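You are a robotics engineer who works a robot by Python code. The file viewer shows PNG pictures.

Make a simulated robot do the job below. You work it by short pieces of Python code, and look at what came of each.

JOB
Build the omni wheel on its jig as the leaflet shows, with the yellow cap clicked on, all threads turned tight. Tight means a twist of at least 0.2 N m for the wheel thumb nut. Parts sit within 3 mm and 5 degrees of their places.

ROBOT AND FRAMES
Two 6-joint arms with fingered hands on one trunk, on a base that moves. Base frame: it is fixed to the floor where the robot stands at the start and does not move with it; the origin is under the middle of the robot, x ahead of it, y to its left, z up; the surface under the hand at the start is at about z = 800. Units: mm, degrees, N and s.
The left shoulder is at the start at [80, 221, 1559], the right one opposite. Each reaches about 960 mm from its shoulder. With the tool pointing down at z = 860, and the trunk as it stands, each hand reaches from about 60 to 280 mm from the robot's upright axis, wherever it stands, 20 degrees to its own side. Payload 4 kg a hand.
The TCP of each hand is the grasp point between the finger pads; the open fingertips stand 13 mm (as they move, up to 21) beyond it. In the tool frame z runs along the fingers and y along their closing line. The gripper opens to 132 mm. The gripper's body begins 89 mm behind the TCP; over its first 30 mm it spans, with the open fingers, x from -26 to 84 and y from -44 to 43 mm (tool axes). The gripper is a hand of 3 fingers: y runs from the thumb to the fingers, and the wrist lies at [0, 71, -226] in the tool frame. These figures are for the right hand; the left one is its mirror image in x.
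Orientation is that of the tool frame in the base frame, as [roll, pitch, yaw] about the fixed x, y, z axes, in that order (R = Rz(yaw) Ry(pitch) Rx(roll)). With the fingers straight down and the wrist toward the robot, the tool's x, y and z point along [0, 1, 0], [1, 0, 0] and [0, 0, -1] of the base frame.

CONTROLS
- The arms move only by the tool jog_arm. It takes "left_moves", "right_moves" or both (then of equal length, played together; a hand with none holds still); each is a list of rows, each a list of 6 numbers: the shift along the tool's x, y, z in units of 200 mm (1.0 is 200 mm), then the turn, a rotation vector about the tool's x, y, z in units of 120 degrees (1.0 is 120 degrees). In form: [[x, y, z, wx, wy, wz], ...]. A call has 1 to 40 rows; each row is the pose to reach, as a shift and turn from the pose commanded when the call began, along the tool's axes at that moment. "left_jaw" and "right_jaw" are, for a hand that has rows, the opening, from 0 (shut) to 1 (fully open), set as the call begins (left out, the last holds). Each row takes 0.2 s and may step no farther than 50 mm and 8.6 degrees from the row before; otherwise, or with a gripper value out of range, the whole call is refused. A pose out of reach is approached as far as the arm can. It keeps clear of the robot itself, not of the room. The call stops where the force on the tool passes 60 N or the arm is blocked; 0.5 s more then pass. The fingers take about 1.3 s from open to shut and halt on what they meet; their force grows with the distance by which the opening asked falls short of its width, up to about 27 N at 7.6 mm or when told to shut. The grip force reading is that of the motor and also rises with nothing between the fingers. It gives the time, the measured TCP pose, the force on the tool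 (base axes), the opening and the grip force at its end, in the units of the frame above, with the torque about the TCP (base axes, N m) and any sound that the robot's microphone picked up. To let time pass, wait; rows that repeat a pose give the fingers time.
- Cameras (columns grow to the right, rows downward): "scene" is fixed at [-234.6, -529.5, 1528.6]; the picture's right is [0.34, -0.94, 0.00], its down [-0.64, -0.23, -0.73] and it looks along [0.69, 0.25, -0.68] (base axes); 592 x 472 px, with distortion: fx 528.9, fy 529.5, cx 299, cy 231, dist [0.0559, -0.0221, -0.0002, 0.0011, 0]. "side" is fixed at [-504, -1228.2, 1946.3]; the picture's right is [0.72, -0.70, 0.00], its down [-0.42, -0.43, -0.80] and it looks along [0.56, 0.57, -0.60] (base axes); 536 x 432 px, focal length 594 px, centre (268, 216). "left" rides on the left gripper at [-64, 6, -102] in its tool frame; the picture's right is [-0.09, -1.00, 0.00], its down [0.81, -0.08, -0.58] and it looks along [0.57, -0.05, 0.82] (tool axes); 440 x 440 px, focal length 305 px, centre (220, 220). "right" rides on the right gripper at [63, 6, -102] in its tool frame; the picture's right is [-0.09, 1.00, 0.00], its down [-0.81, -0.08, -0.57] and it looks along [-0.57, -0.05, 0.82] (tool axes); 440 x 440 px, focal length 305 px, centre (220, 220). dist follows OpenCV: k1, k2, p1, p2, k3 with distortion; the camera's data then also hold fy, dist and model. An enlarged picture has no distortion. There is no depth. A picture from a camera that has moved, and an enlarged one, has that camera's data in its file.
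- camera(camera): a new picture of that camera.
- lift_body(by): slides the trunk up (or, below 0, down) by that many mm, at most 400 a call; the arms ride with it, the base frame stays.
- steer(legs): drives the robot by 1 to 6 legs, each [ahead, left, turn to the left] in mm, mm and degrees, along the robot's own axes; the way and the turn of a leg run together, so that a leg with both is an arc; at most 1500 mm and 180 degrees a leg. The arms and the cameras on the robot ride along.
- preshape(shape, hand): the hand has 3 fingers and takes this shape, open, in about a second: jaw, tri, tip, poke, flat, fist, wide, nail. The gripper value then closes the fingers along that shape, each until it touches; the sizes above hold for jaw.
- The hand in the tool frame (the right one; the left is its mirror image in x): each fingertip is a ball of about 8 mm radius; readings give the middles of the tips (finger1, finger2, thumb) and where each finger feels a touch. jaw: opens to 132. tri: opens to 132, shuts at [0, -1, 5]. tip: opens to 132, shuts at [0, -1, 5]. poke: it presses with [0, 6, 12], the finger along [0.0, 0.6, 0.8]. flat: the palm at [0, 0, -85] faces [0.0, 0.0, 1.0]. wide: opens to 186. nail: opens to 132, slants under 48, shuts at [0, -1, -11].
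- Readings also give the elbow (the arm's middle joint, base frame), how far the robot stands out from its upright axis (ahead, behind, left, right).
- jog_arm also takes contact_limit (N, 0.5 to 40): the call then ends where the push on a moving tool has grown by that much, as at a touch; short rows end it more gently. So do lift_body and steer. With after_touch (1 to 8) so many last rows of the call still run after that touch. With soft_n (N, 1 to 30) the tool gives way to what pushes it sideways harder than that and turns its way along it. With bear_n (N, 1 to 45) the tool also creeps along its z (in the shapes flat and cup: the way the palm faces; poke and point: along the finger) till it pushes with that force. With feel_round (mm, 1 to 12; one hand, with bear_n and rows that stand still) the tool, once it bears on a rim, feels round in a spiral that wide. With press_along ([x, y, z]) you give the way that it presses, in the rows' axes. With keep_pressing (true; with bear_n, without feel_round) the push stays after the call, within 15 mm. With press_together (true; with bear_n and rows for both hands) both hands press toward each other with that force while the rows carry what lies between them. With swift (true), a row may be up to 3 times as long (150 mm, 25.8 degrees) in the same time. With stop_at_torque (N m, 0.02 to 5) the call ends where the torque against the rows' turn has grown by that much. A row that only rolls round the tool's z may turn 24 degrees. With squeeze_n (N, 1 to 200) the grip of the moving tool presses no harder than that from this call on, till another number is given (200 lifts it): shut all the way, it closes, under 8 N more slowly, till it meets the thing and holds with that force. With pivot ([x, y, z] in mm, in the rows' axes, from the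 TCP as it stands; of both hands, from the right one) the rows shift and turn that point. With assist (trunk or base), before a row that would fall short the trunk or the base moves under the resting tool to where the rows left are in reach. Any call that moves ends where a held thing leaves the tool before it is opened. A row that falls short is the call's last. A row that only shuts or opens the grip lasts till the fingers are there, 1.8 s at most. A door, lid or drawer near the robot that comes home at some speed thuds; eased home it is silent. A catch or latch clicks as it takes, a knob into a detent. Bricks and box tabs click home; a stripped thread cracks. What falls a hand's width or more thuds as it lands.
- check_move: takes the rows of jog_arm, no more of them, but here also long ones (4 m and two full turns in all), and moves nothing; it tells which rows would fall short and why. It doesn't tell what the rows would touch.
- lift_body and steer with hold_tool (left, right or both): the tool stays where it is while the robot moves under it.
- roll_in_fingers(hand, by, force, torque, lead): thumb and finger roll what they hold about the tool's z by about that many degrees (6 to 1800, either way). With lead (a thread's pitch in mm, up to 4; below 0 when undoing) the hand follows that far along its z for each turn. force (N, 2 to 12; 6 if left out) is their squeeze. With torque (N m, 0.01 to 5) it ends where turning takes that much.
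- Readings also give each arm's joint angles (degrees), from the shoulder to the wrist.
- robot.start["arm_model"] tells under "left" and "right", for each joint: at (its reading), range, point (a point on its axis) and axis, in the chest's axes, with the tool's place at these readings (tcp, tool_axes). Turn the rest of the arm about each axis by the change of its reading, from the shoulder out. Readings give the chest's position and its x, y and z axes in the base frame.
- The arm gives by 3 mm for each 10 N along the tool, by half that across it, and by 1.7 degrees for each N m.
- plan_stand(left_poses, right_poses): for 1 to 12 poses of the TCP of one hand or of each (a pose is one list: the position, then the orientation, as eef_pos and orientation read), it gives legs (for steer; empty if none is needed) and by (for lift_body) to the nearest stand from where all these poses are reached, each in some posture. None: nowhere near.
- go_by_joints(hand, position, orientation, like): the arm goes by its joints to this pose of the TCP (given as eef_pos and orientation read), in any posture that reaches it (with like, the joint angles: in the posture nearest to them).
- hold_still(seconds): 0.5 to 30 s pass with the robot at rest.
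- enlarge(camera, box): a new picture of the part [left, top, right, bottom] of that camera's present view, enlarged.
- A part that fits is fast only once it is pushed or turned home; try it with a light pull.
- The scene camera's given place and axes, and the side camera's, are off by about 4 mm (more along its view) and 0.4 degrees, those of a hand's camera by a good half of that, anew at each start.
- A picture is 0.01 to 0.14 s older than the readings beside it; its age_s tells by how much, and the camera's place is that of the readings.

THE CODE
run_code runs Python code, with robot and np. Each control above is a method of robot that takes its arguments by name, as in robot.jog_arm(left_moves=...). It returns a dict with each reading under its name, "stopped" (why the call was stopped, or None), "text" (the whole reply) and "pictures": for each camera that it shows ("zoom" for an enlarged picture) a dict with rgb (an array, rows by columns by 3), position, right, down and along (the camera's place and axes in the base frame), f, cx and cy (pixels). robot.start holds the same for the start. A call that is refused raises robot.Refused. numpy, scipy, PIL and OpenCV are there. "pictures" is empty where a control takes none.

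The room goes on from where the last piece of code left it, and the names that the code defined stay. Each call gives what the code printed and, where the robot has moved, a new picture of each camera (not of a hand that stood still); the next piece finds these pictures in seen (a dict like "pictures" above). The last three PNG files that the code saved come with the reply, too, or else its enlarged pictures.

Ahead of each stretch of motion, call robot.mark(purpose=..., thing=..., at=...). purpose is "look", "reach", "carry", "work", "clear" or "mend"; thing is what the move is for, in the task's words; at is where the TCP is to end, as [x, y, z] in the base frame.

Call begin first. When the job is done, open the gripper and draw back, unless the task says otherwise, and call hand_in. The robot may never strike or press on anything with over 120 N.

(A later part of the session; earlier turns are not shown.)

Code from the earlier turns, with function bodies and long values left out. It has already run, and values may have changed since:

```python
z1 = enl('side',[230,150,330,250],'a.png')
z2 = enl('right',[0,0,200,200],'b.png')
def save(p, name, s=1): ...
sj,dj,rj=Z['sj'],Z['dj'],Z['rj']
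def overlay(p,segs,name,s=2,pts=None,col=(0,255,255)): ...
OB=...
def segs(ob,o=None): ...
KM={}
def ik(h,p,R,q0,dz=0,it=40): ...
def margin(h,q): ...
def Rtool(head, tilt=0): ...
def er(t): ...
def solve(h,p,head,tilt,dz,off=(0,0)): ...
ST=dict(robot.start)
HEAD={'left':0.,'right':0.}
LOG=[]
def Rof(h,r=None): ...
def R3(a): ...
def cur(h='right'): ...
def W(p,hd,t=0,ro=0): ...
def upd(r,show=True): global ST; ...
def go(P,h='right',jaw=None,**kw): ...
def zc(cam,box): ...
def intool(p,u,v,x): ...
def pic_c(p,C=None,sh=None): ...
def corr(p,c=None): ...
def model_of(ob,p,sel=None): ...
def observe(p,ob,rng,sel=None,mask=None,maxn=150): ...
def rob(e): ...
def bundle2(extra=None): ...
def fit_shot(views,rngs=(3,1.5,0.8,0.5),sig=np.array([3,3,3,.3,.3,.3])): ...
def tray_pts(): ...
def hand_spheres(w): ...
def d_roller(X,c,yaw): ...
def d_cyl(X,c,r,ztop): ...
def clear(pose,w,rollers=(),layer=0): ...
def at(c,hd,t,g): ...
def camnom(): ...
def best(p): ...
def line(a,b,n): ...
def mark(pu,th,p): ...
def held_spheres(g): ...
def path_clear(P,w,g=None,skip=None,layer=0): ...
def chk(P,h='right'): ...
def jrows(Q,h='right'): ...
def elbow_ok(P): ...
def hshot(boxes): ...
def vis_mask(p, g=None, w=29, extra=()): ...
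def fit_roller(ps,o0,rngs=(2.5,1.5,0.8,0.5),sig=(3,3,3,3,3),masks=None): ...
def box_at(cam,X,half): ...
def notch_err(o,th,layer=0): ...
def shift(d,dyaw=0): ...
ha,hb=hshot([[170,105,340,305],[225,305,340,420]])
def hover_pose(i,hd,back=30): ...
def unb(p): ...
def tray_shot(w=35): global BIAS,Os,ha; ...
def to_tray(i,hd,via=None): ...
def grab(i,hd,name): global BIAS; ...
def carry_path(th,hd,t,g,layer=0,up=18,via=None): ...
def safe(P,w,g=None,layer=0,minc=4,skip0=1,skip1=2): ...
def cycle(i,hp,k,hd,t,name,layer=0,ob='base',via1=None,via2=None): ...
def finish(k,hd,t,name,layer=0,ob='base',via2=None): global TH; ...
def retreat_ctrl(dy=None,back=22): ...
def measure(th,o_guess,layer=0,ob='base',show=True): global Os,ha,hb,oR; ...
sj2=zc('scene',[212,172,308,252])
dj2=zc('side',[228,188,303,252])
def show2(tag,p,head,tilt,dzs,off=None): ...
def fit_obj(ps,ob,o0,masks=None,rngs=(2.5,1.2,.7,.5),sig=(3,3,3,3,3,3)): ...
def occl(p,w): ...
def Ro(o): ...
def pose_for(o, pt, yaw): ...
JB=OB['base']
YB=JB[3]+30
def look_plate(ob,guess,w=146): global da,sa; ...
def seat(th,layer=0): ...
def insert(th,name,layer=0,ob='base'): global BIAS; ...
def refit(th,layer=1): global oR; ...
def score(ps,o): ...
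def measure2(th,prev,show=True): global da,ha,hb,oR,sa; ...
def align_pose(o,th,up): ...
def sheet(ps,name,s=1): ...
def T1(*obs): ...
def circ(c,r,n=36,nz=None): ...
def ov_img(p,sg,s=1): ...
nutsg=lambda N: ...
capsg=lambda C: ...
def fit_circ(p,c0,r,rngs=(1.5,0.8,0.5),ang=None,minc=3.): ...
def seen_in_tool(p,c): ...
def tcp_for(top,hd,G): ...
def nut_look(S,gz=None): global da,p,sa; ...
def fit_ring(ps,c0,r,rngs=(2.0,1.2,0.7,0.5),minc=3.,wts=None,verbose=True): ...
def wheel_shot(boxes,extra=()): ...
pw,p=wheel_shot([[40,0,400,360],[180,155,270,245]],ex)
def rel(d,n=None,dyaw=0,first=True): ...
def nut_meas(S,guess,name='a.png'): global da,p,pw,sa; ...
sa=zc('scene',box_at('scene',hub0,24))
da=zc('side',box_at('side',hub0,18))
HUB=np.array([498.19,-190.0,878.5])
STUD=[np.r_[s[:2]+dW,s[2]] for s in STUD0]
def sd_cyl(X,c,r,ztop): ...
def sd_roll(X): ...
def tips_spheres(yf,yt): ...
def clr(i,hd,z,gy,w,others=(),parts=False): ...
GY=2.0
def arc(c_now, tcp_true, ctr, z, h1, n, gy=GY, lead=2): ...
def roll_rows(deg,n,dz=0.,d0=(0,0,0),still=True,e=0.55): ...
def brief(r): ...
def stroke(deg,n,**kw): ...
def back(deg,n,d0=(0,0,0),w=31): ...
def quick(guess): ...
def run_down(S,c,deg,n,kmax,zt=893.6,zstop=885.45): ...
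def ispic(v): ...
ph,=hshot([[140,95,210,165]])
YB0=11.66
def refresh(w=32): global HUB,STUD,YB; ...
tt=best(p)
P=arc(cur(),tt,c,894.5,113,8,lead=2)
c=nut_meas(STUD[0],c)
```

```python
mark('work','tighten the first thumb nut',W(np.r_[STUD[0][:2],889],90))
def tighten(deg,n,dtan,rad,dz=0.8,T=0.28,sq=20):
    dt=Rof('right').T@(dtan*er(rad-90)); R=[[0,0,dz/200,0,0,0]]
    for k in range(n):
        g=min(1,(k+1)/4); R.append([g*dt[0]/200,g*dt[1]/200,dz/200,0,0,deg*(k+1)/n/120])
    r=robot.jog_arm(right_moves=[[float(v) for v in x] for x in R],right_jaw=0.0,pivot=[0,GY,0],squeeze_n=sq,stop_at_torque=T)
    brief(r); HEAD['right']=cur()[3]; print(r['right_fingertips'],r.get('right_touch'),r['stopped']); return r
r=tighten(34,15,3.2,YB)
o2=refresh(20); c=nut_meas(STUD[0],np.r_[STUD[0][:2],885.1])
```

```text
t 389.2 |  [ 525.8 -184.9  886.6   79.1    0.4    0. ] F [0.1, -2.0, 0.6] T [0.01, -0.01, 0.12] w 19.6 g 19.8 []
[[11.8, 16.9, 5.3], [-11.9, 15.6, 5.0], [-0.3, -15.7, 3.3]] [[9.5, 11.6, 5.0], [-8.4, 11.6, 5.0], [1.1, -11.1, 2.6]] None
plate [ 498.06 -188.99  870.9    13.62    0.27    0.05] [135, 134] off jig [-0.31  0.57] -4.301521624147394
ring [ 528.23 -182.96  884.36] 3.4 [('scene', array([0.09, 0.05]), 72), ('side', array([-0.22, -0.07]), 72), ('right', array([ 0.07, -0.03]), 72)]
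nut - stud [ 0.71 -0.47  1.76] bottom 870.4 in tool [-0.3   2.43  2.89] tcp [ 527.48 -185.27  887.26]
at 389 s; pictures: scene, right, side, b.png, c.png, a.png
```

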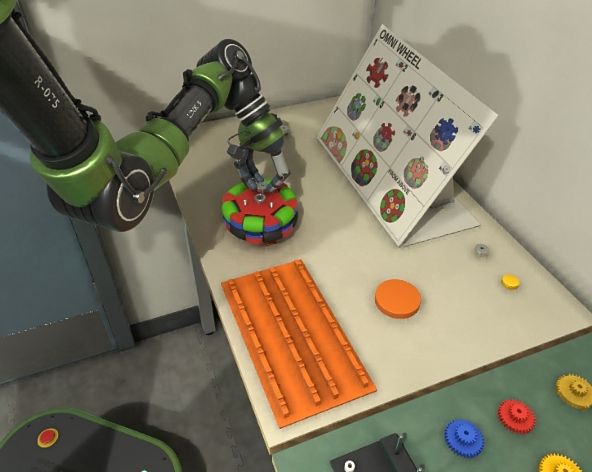

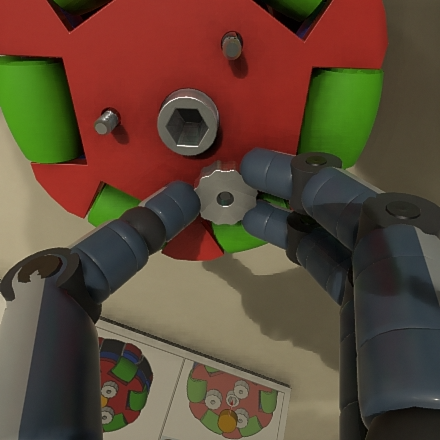

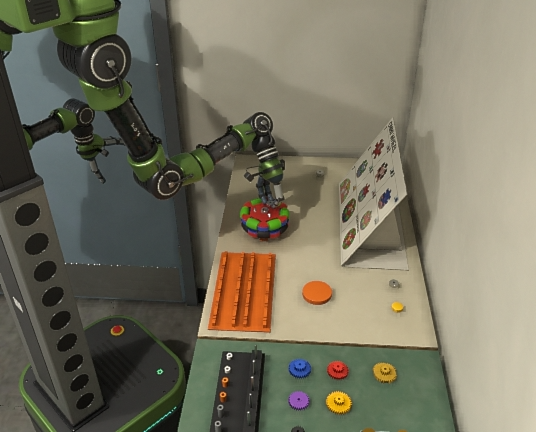

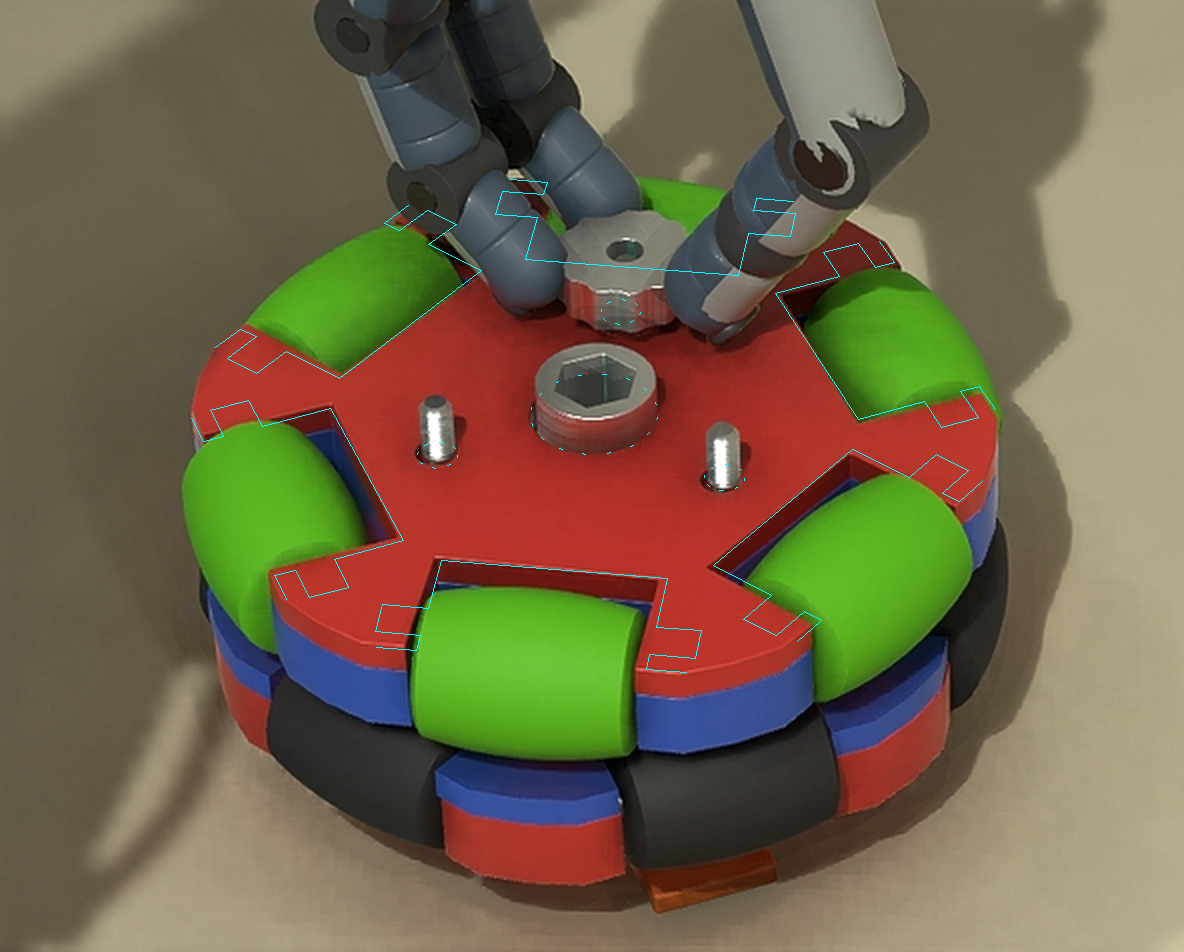

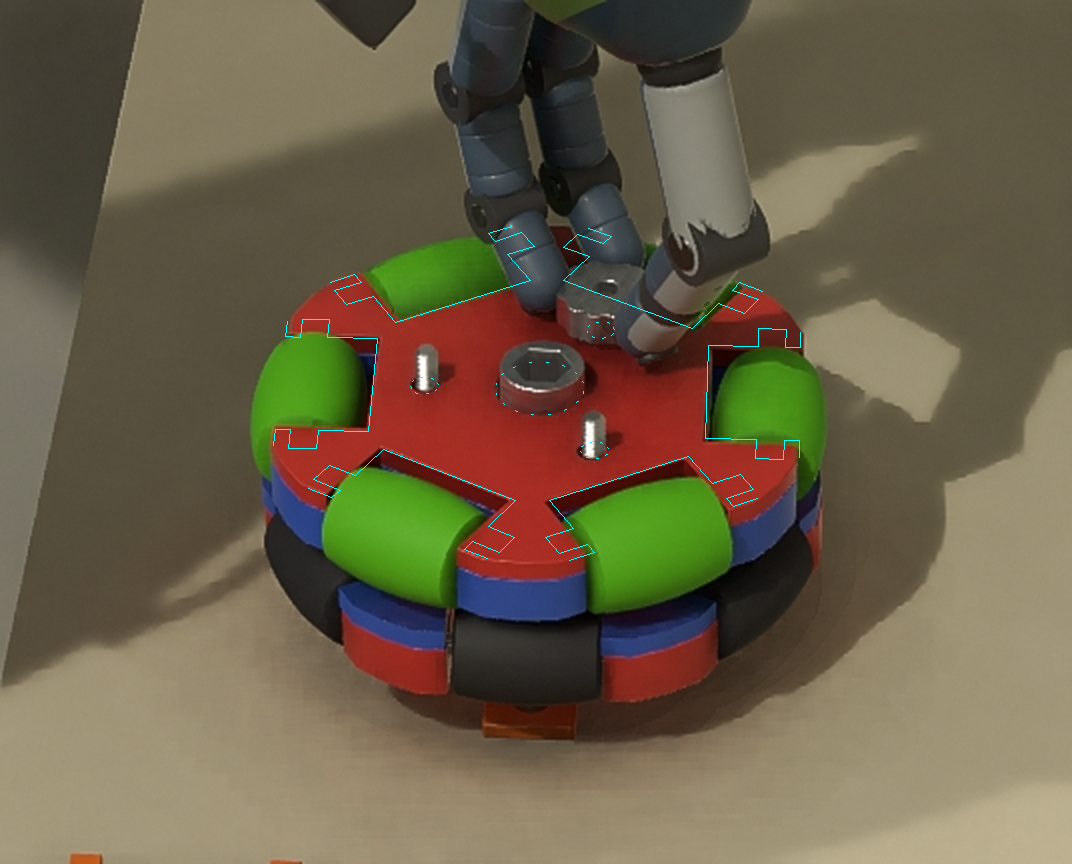

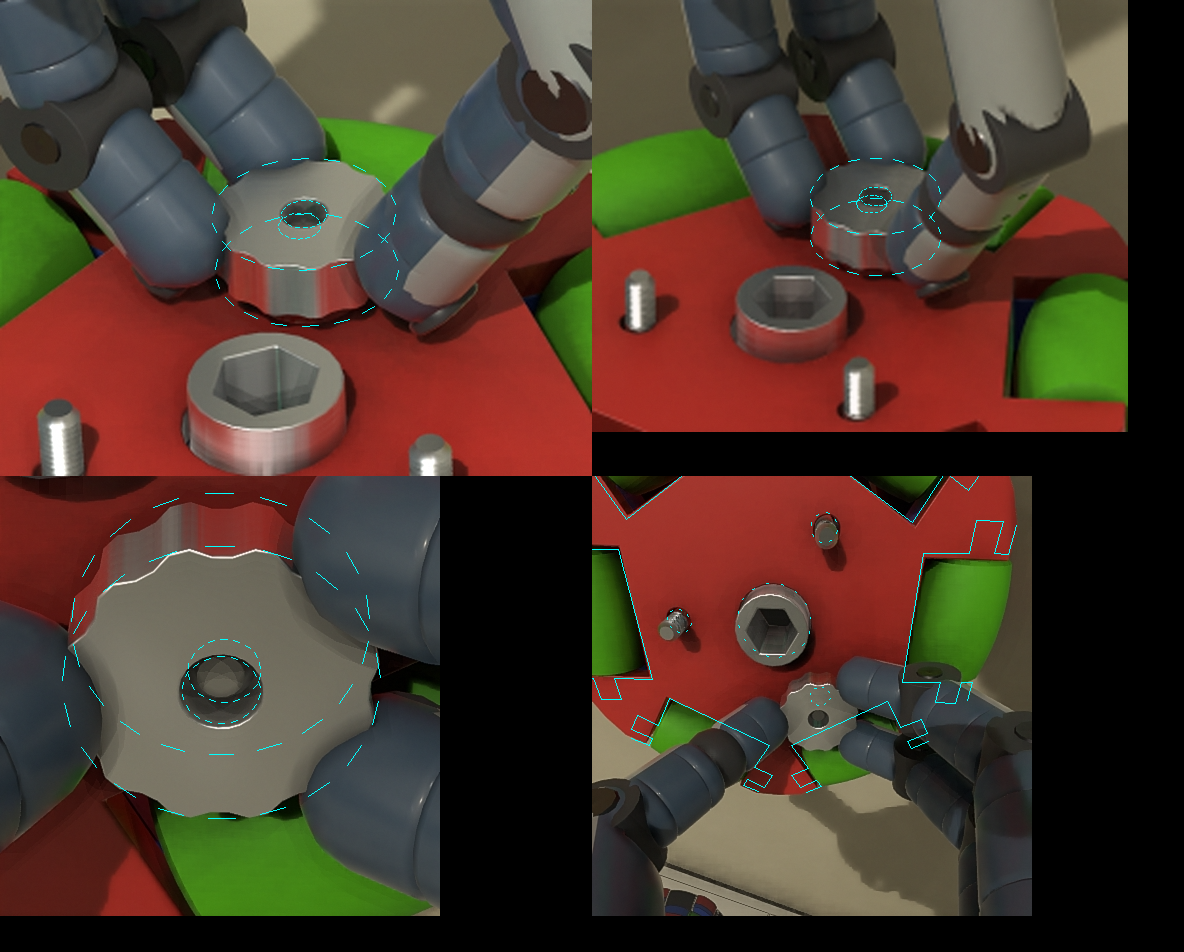

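```python
def refresh(w=32,show=True):
    global YB,STUD,HUB,sa,da
    g=np.r_[JB[:2],871.3]
    sa=zc('scene',box_at('scene',g-[0,0,15],44)); da=zc('side',box_at('side',g-[0,0,15],37)); ms=[occl(sa,w),occl(da,w)]
    cand=[]
    for dy in (0,-3.5,3.5,-7,7):
        o,_,n=fit_obj([sa,da],'top2',np.r_[OB['top2'][:2],871.3,OB['top2'][3]+dy,0,0],ms); cand.append((sum(n),o))
        if dy==0 and sum(n)>430 and abs(o[3]-OB['top2'][3])<1: break
    o=max(cand,key=lambda x:x[0])[1]; o,_,n=fit_obj([sa,da],'top2',o,ms)
    print('plate',o,n,'turned',round(o[3]-YB0,2))
    OB['top2']=np.array(o[:4]); YB=o[3]; HUB=np.r_[JB[:2],878.5]; STUD=[np.r_[(HUB+30*er(YB+120*k))[:2],882.6] for k in range(3)]; OB['base']=np.r_[OB['base'][:3],YB-30]
    if show: overlay(sa,list(segs('top2',o)),'b.png')
    return o
refresh(20); c=nut_meas(STUD[0],np.r_[STUD[0][:2],885.1]); tt=best(p)
P=arc(cur(),tt,c,890.3,110,5,lead=1); P[:,2]-=1.3*np.array([0,0,0.3,0.8,1])
first=cur(); first[2]=P[0][2]; P=np.vstack([first,P]); print(P.round(1)); print([round(float(clr(0,d[3],d[2]+tt[2]-cur()[2],2,32)),1) for d in P])
```

```text
plate [ 498.12 -188.95  870.76   11.82    0.02   -0.07] [226, 236] turned 0.16
ring [ 528.04 -183.13  884.55] 3.39 [('scene', array([0.06, 0.13]), 72), ('side', array([-0.04, -0.15]), 72), ('right', array([-0.01, -0.02]), 72)]
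nut - stud [0.31 0.28 1.95] bottom 870.5 in tool [0.17 2.26 2.49] tcp [ 527.79 -185.37  887.05]
[[ 525.8 -184.9  889.8   79.1    0.4    0. ]
 [ 525.8 -184.6  889.8   83.2    0.     0. ]
 [ 526.1 -184.7  889.8   90.8    0.     0. ]
 [ 526.3 -184.6  889.5   98.3    0.     0. ]
 [ 526.6 -184.6  888.8  105.9    0.     0. ]
 [ 526.7 -184.5  888.5  110.     0.     0. ]]
[2.7, 3.5, 4.8, 4.4, 3.8, 3.5]
at 389 s; pictures: b.png, a.png
```

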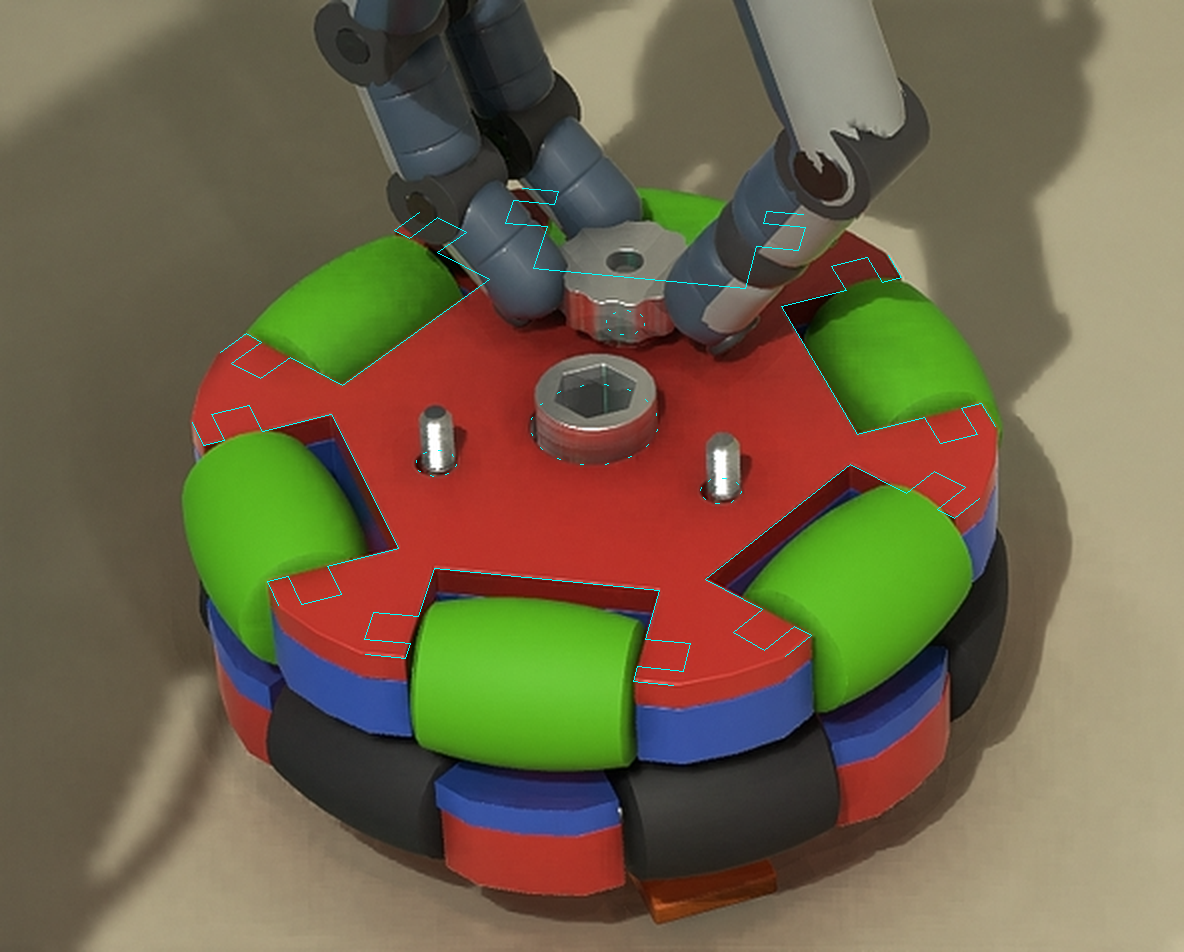

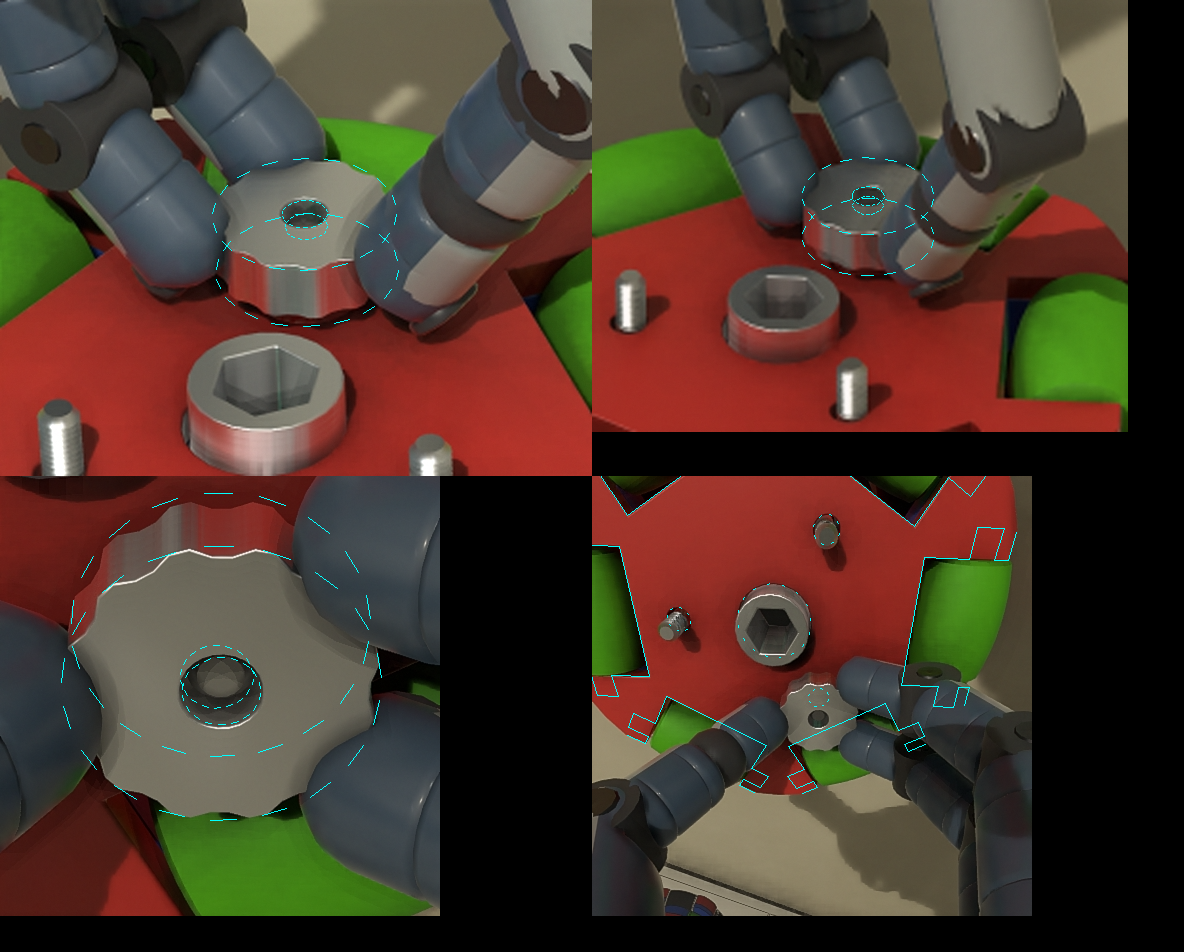

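```python
P[0,2]=cur()[2]+1.0
go(P,jaw=31/132)
c=nut_meas(STUD[0],c); tt=best(p); F=np.linalg.norm(ST['right_ft_force']); gt=Rof('right').T@(c-tt); print(F,gt)
if F<3 and np.hypot(gt[0],gt[1]-GY)<2:
    r=tighten(32,14,0,YB,dz=float(np.clip(tt[2]-889.3,-0.5,1.5)))
    o2=refresh(20); c=nut_meas(STUD[0],np.r_[STUD[0][:2],885.0])
```

```text
t 391.3 stop None | pose [ 527.2 -183.6  890.3  109.7   -0.1   -0.1] F [-0.1, -0.4, -0.1] T [-0.03, 0.01, 0.05] w 31.2 g 0.0 tips [[12.0, 23.6, 5.6], [-11.8, 21.9, 5.1], [0.2, -24.5, 4.5]]
ring [ 527.72 -183.12  885.04] 3.4 [('scene', array([-0.  ,  0.04]), 72), ('side', array([-0.04, -0.02]), 72), ('right', array([ 0.03, -0.03]), 72)]
nut - stud [-0.01  0.3   2.44] bottom 871.0 in tool [0.14 1.57 5.28] tcp [ 528.37 -184.56  890.32]
0.42426406871192857 [0.14 1.57 5.28]
t 395.5 |  [ 527.  -185.6  889.    78.    -0.2   -0.2] F [0.9, -2.2, 2.5] T [-0.03, 0.01, 0.17] w 18.9 g 19.3 []
[[12.0, 15.9, 5.0], [-12.0, 16.1, 4.9], [-0.1, -15.4, 2.9]] [[8.9, 12.0, 5.4], [-8.7, 12.1, 5.2], [0.8, -11.0, 4.4]] None
plate [ 497.72 -188.95  871.06   11.66    0.05   -0.03] [226, 237] turned 0.0
ring [ 527.6  -183.24  884.86] 3.37 [('scene', array([0.01, 0.04]), 72), ('side', array([-0.09, -0.07]), 72), ('right', array([ 0.03, -0.02]), 72)]
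nut - stud [-0.15  0.26  2.26] bottom 870.9 in tool [0.17 1.76 4.8 ] tcp [ 527.38 -185.01  889.65]
at 396 s; pictures: scene, side, b.png, a.png
```

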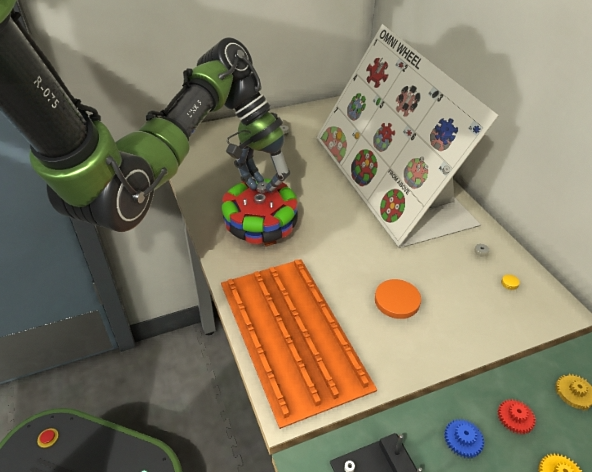

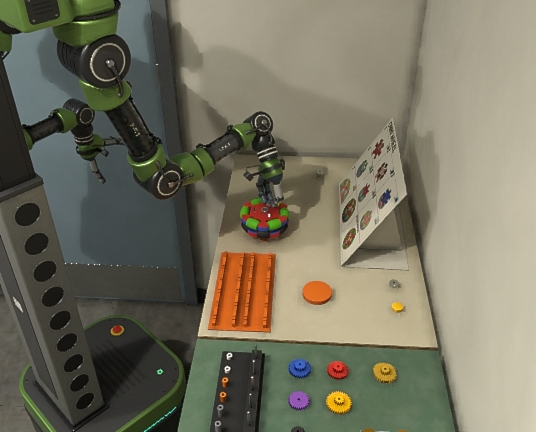

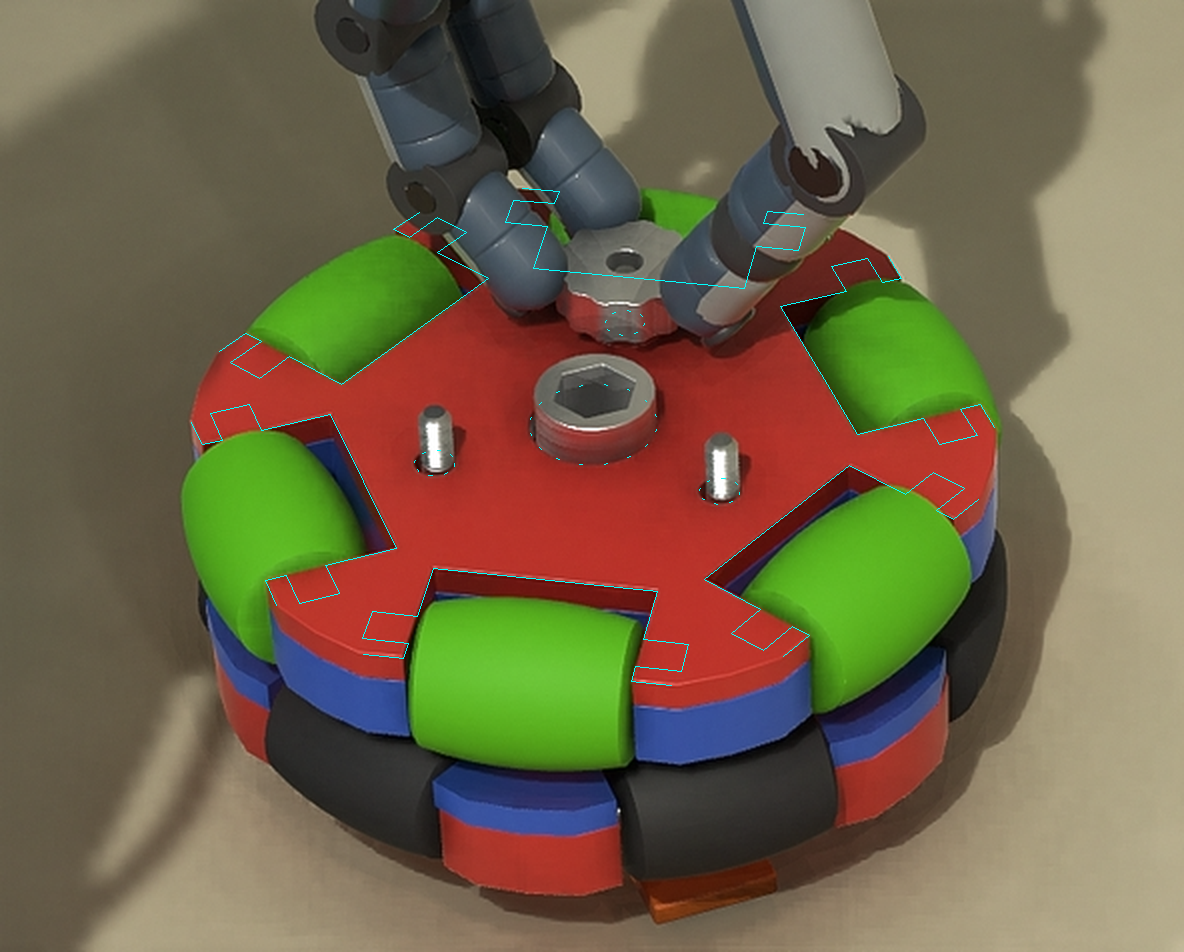

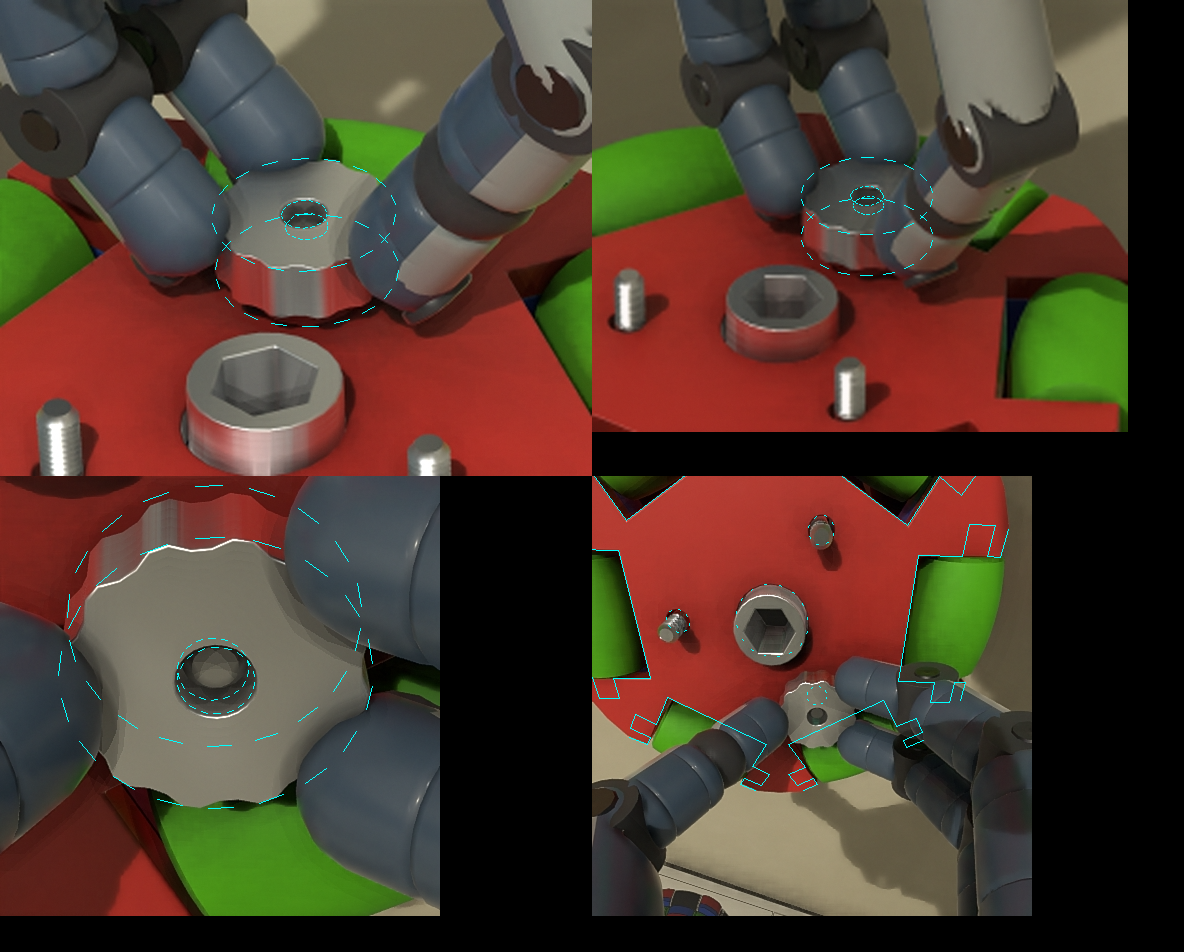

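```python
def tight_cycle(i,c,hi,lo,T=0.28,z=889.7,sq=22):
    tt=best(p); n=int(np.ceil((hi-cur()[3])/8.3+0.9))
    P=arc(cur(),tt,c,z+0.6,hi,n,lead=1); P[:,2]-=0.6*np.linspace(0,1,n)**2
    first=cur(); first[2]+=np.clip(z+0.6-tt[2],0,1); P=np.vstack([first,P])
    go(P,jaw=31/132)
    c=nut_meas(STUD[i],c); tt=best(p); F=np.linalg.norm(ST['right_ft_force']); gt=Rof('right').T@(c-tt)
    if F>3 or np.hypot(gt[0],gt[1]-GY)>2.2: print('GUARD',F,gt); return c,None
    deg=cur()[3]-lo
    r=tighten(deg,int(deg/3),0,YB+120*i,dz=float(np.clip(tt[2]-z,-0.8,1.5)),T=T,sq=sq)
    refresh(20); c=nut_meas(STUD[i],np.r_[STUD[i][:2],884.9]); return c,r
c,r=tight_cycle(0,c,113,72)
```

```text
t 398.5 stop None | pose [ 528.4 -183.7  889.   112.7   -0.2    0.1] F [0.0, 0.0, -0.1] T [0.02, -0.02, 0.04] w 30.6 g 0.0 tips [[11.8, 22.7, 4.9], [-12.2, 22.3, 5.7], [-0.4, -24.9, 4.2]]
ring [ 527.53 -183.23  885.15] 3.41 [('scene', array([0.04, 0.06]), 72), ('side', array([ 0.03, -0.07]), 72), ('right', array([-0.05,  0.  ]), 72)]
nut - stud [-0.22  0.26  2.55] bottom 871.1 in tool [-0.04  1.82  3.57] tcp [ 528.2  -184.94  888.71]
t 405.4 |  [ 526.8 -185.9  887.5   72.6    0.4    0. ] F [1.3, -5.6, -0.1] T [-0.08, 0.03, 0.27] w 17.3 g 21.9 []
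[[11.4, 14.8, 3.4], [-11.4, 16.1, 4.5], [-0.4, -17.2, 4.0]] [[7.8, 12.1, 5.0], [-7.2, 12.0, 4.6], [0.9, -10.8, 3.5]] None
plate [ 497.79 -189.16  871.16    6.73   -0.09   -0.08] [229, 240] turned -4.93
ring [ 527.92 -185.95  885.  ] 3.37 [('scene', array([0.04, 0.03]), 72), ('side', array([-0.19, -0.04]), 72), ('right', array([ 0.06, -0.02]), 72)]
nut - stud [-0.24  0.09  2.4 ] bottom 871.0 in tool [-0.77  1.72  3.48] tcp [ 526.68 -187.33  888.5 ]
at 405 s; pictures: scene, right, side, b.png, a.png
```

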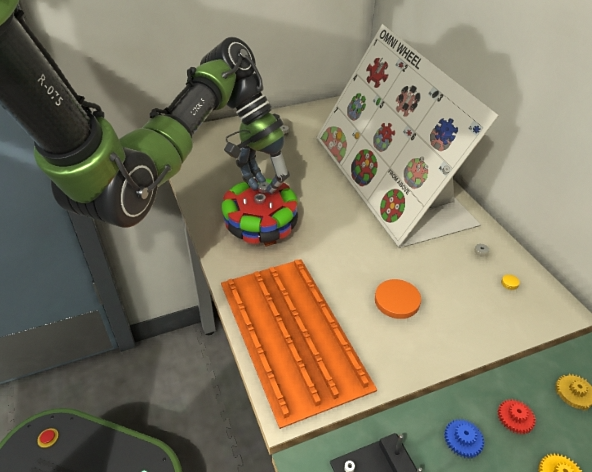

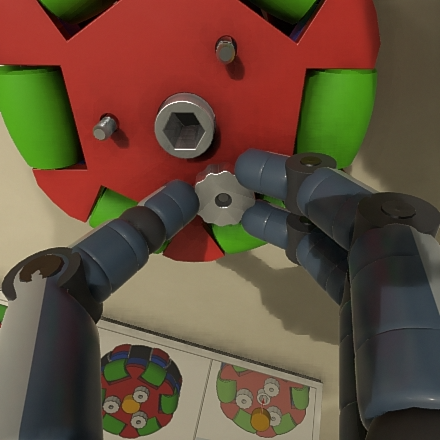

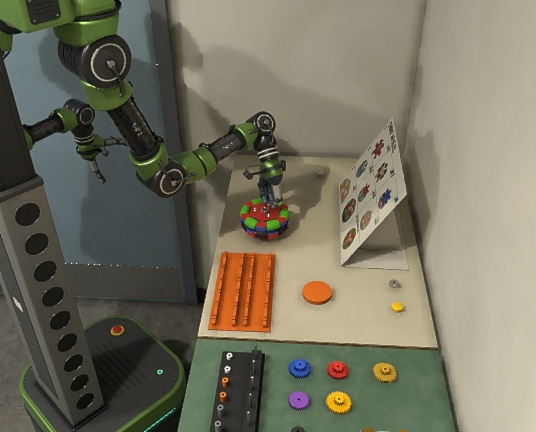

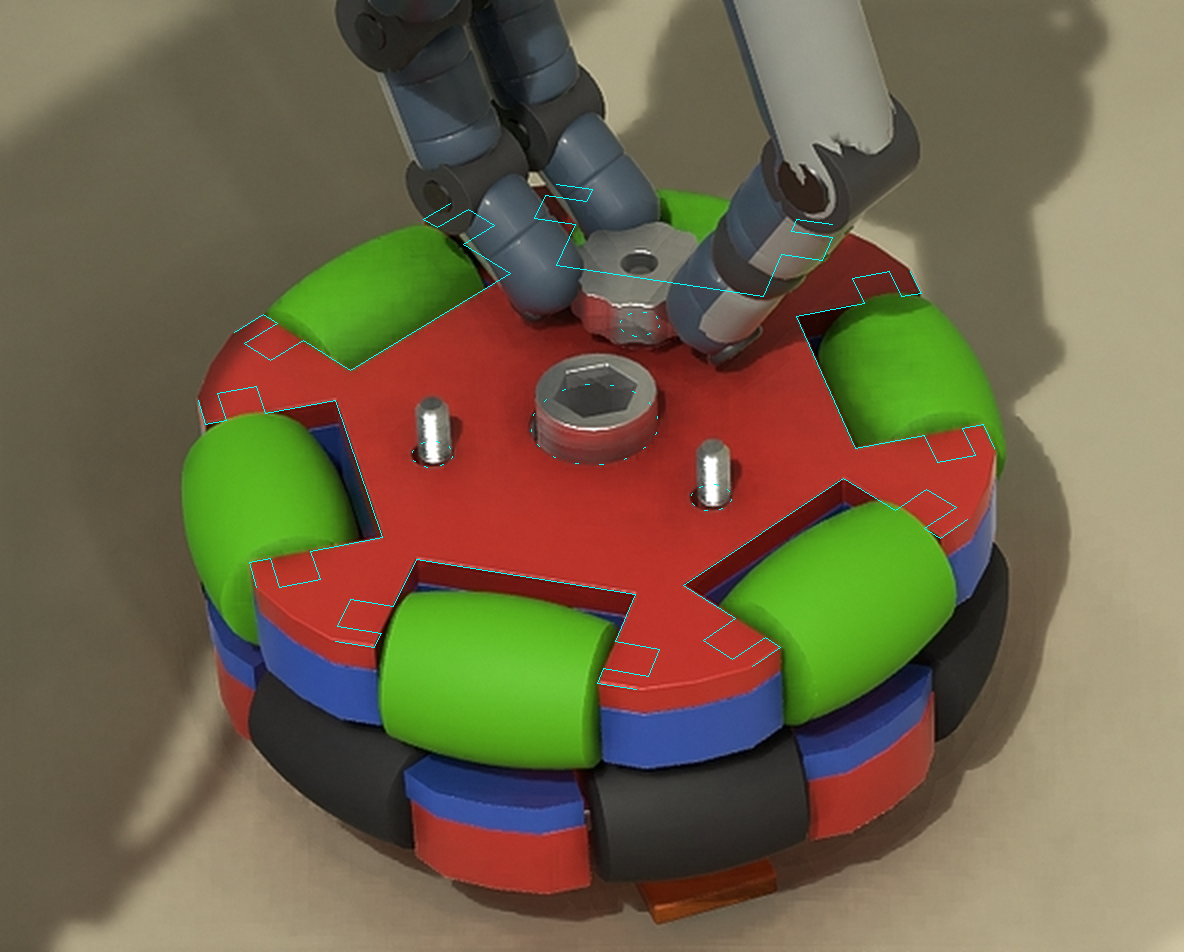

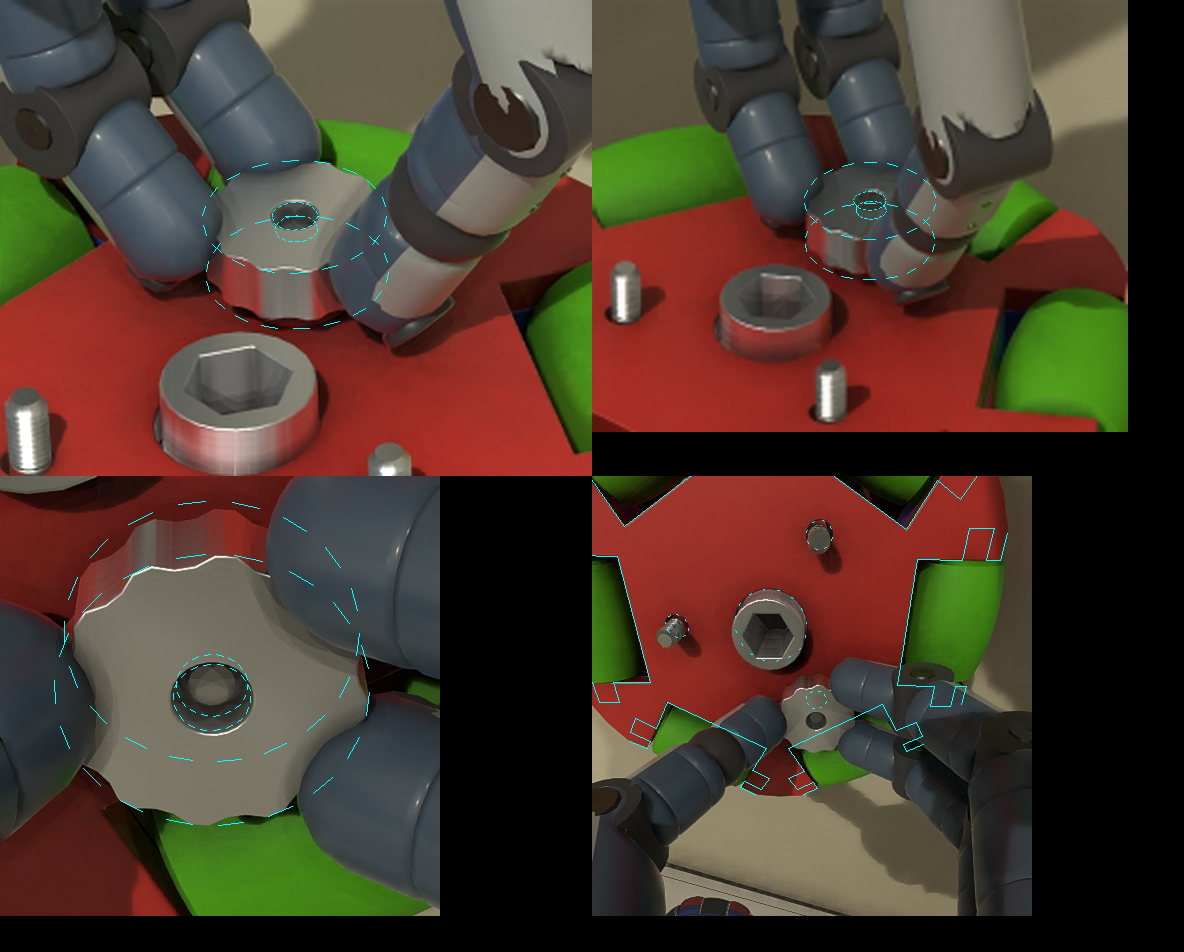

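```python
def clr_closed(i,hd,z,others=()):
    S=tips_spheres(16.2,-17.5); t=np.r_[STUD[i][:2],z]-2*er(hd); X=S[:,:3]@R3([hd,0,0]).T+t; r=S[:,3]
    return round(float(min((sd_cyl(X,HUB,11,878.5)-r).min(),(sd_roll(X)-r).min())),1)
print([(hd,clr_closed(0,hd,888.5)) for hd in (72,68,64,60)])
print(ST['right_joint angles'],ST["right joints allow a turn about the tool's z of"])
print(KM['right'].keys())
```

```text
[(72, 0.8), (68, 0.3), (64, -0.1), (60, -0.5)]
[2.2, 13.1, 0.0, 85.4, -40.6, -106.2, -83.8] [10.0, -90.0]
dict_keys(['at', 'ax', 'pt', 'tcp', 'R', 'rng'])
at 405 s; pictures: none, as the robot has not moved
```

```python
Ts=[]
for k in range(2):
    r=upd(robot.hold_still(seconds=0.5),show=False); Ts.append(r['right_wrist_torque'][2]); print(r['right_wrist_torque'],r['right_mean force'],[k for k in r if 'torque' in k])
z=[l['right_wrist_torque'][2] for l in LOG if l.get('right_grasp_force',1)<0.2 and np.linalg.norm(l['right_ft_force'])<2.5]
print(len(z),np.mean(z),np.std(z),np.mean(z[-15:]))
```

```text
[-0.01, -0.05, 0.24] [2.23, -6.01, -0.04] ['left_wrist_torque', 'right_wrist_torque']
[-0.05, 0.02, 0.32] [2.32, -5.95, 0.17] ['left_wrist_torque', 'right_wrist_torque']
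65 0.00046153846153846164 0.020786887081913275 0.008666666666666666
at 406 s; pictures: scene, side
```

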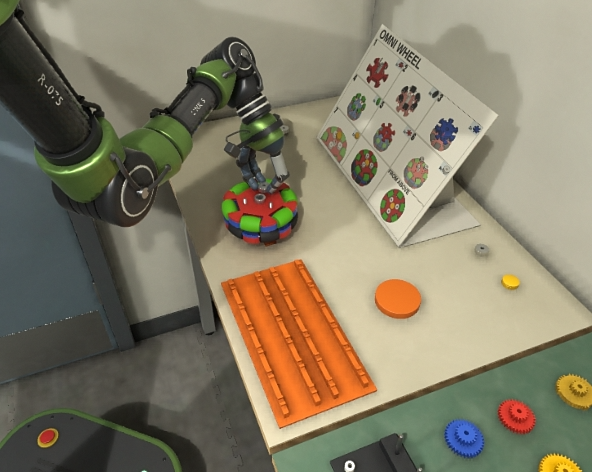

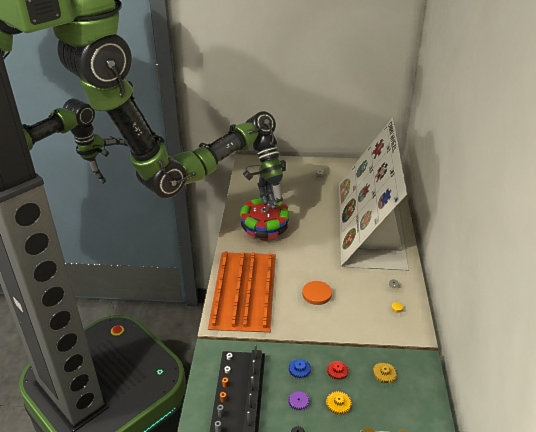

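```python
NUTS_ON=[c.copy()]
print(KM['right']['rng'])
def sweep(pt,off,dz,hs):
    out=[]; 
    q,e=solve('right',np.r_[pt],hs[0],0,dz,off)
    for hd in hs:
        q,e=ik('right',np.array(pt)-[off[0],off[1],0],Rtool(hd,0),q,dz); lim=np.interp(q[0],[0,10,18,50,60,68],[-50,-38,-21,-21,-27,-45])
        out.append((hd,min(margin('right',q).min(),q[1]-lim) if e<1 else -99,q.copy()))
    return out
for dz in (25,-50,-100,-150):
    for d in (200,250,300,350,400):
        o=sweep([80+d,-220,893],(0,0),dz,np.arange(0,181,10))
        print(dz,d,' '.join('%3d'%m for h,m,q in o),o[0][2].round(0))
r=robot.enlarge(camera='side',box=[0,230,250,432]); save(r['pictures']['zoom'],'a.png',2)
r=robot.enlarge(camera='scene',box=[0,230,300,472]); save(r['pictures']['zoom'],'b.png',2)
```

```text
[[-107.  107.]
 [ -66.  124.]
 [   2.  147.]
 [-164.  164.]
 [-115.  115.]
 [-172.  172.]]
25 200  -5  -5  -4  -2   0   3   7  11  16  21  24  23  21  19  18  16  15  14  -7 [  -0.  -15.   95.    0. -120.    0.]
25 250  -6  -5  -4  -2   0   3   7  11  16  22  28  29  28  26  24  23  22  14  -7 [  -0.   -7.   89.    0. -121.    0.]
25 300  -5  -5  -4  -2   0   3   7  12  17  23  29  36  35  33  32  30  29  12  -7 [  -0.    0.   81.    0. -121.    0.]
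25 350  -4  -3  -2   0   1   5   9  13  18  24  30  37  42  40  39  38  27  10  -7 [  -0.    8.   71.    0. -119.    0.]
25 400   0   0   0   2   4   7  11  15  20  26  32  38  44  48  46  40  26  10  -7 [  -0.   17.   59.    0. -116.    0.]
-50 200 -17 -17 -16 -13 -11  -7  -3   1   6  12  18  20  18  16  14  13  12  11  -7 [  -0.  -17.  110.    0. -133.    0.]
-50 250 -18 -18 -16 -14 -11  -7  -3   1   7  12  19  26  25  24  22  20  19  10  -7 [  -0.   -9.  103.    0. -134.    0.]
-50 300 -18 -18 -16 -14 -11  -7  -2   2   7  13  19  26  33  31  29  28  24   8  -7 [  -0.   -2.   95.    0. -134.    0.]
-50 350 -17 -17 -15 -13 -10  -6  -1   3   8  14  20  27  34  39  37  34  22   7  -7 [  -0.    6.   86.    0. -133.    0.]
-50 400 -15 -14 -13 -11  -8  -4   0   5  10  16  22  28  34  41  44  33  20   6  -7 [  -0.   14.   76.    0. -130.    0.]
-100 200 -26 -25 -24 -21 -18 -14 -10  -5   0   6  12  19  17  15  13  12  10  10  -7 [  -0.  -17.  118.    0. -141.    0.]
-100 250 -27 -26 -25 -22 -19 -15 -10  -5   0   6  13  19  23  22  21  20  19   8  -7 [  -0.   -9.  111.    0. -142.    0.]
-100 300 -27 -26 -24 -22 -18 -14  -9  -4   1   7  13  20  26  27  26  25  20   7  -7 [  -0.   -1.  103.    0. -142.    0.]
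-100 350 -25 -25 -23 -21 -17 -13  -8  -3   2   8  14  20  27  33  32  31  19   6  -7 [  -0.    6.   95.    0. -141.    0.]
-100 400 -23 -23 -21 -18 -15 -11  -6  -1   3   9  15  22  28  34  40  29  18   5  -7 [  -0.   14.   85.    0. -139.    0.]
-150 200 -34 -34 -32 -29 -26 -22 -17 -12  -6   0   5  12  11   9   8   8   7   7  -7 [  -0.  -15.  125.    0. -150.    0.]
-150 250 -35 -35 -33 -30 -26 -22 -17 -11  -6   0   6  13  15  14  13  12  11   6  -7 [  -0.   -8.  118.    0. -151.    0.]
-150 300 -35 -34 -32 -29 -25 -21 -16 -10  -5   0   7  13  20  20  19  18  17   5  -7 [  -0.   -0.  111.    0. -150.    0.]
-150 350 -34 -33 -31 -28 -24 -20 -15  -9  -3   2   8  14  20  26  25  24  16   4  -7 [  -0.    7.  102.    0. -149.    0.]
-150 400 -31 -31 -29 -26 -22 -18 -13  -7  -2   3   9  15  21  27  32  26  15   4  -7 [  -0.   15.   92.    0. -147.    0.]
at 406 s; pictures: a.png, b.png
```

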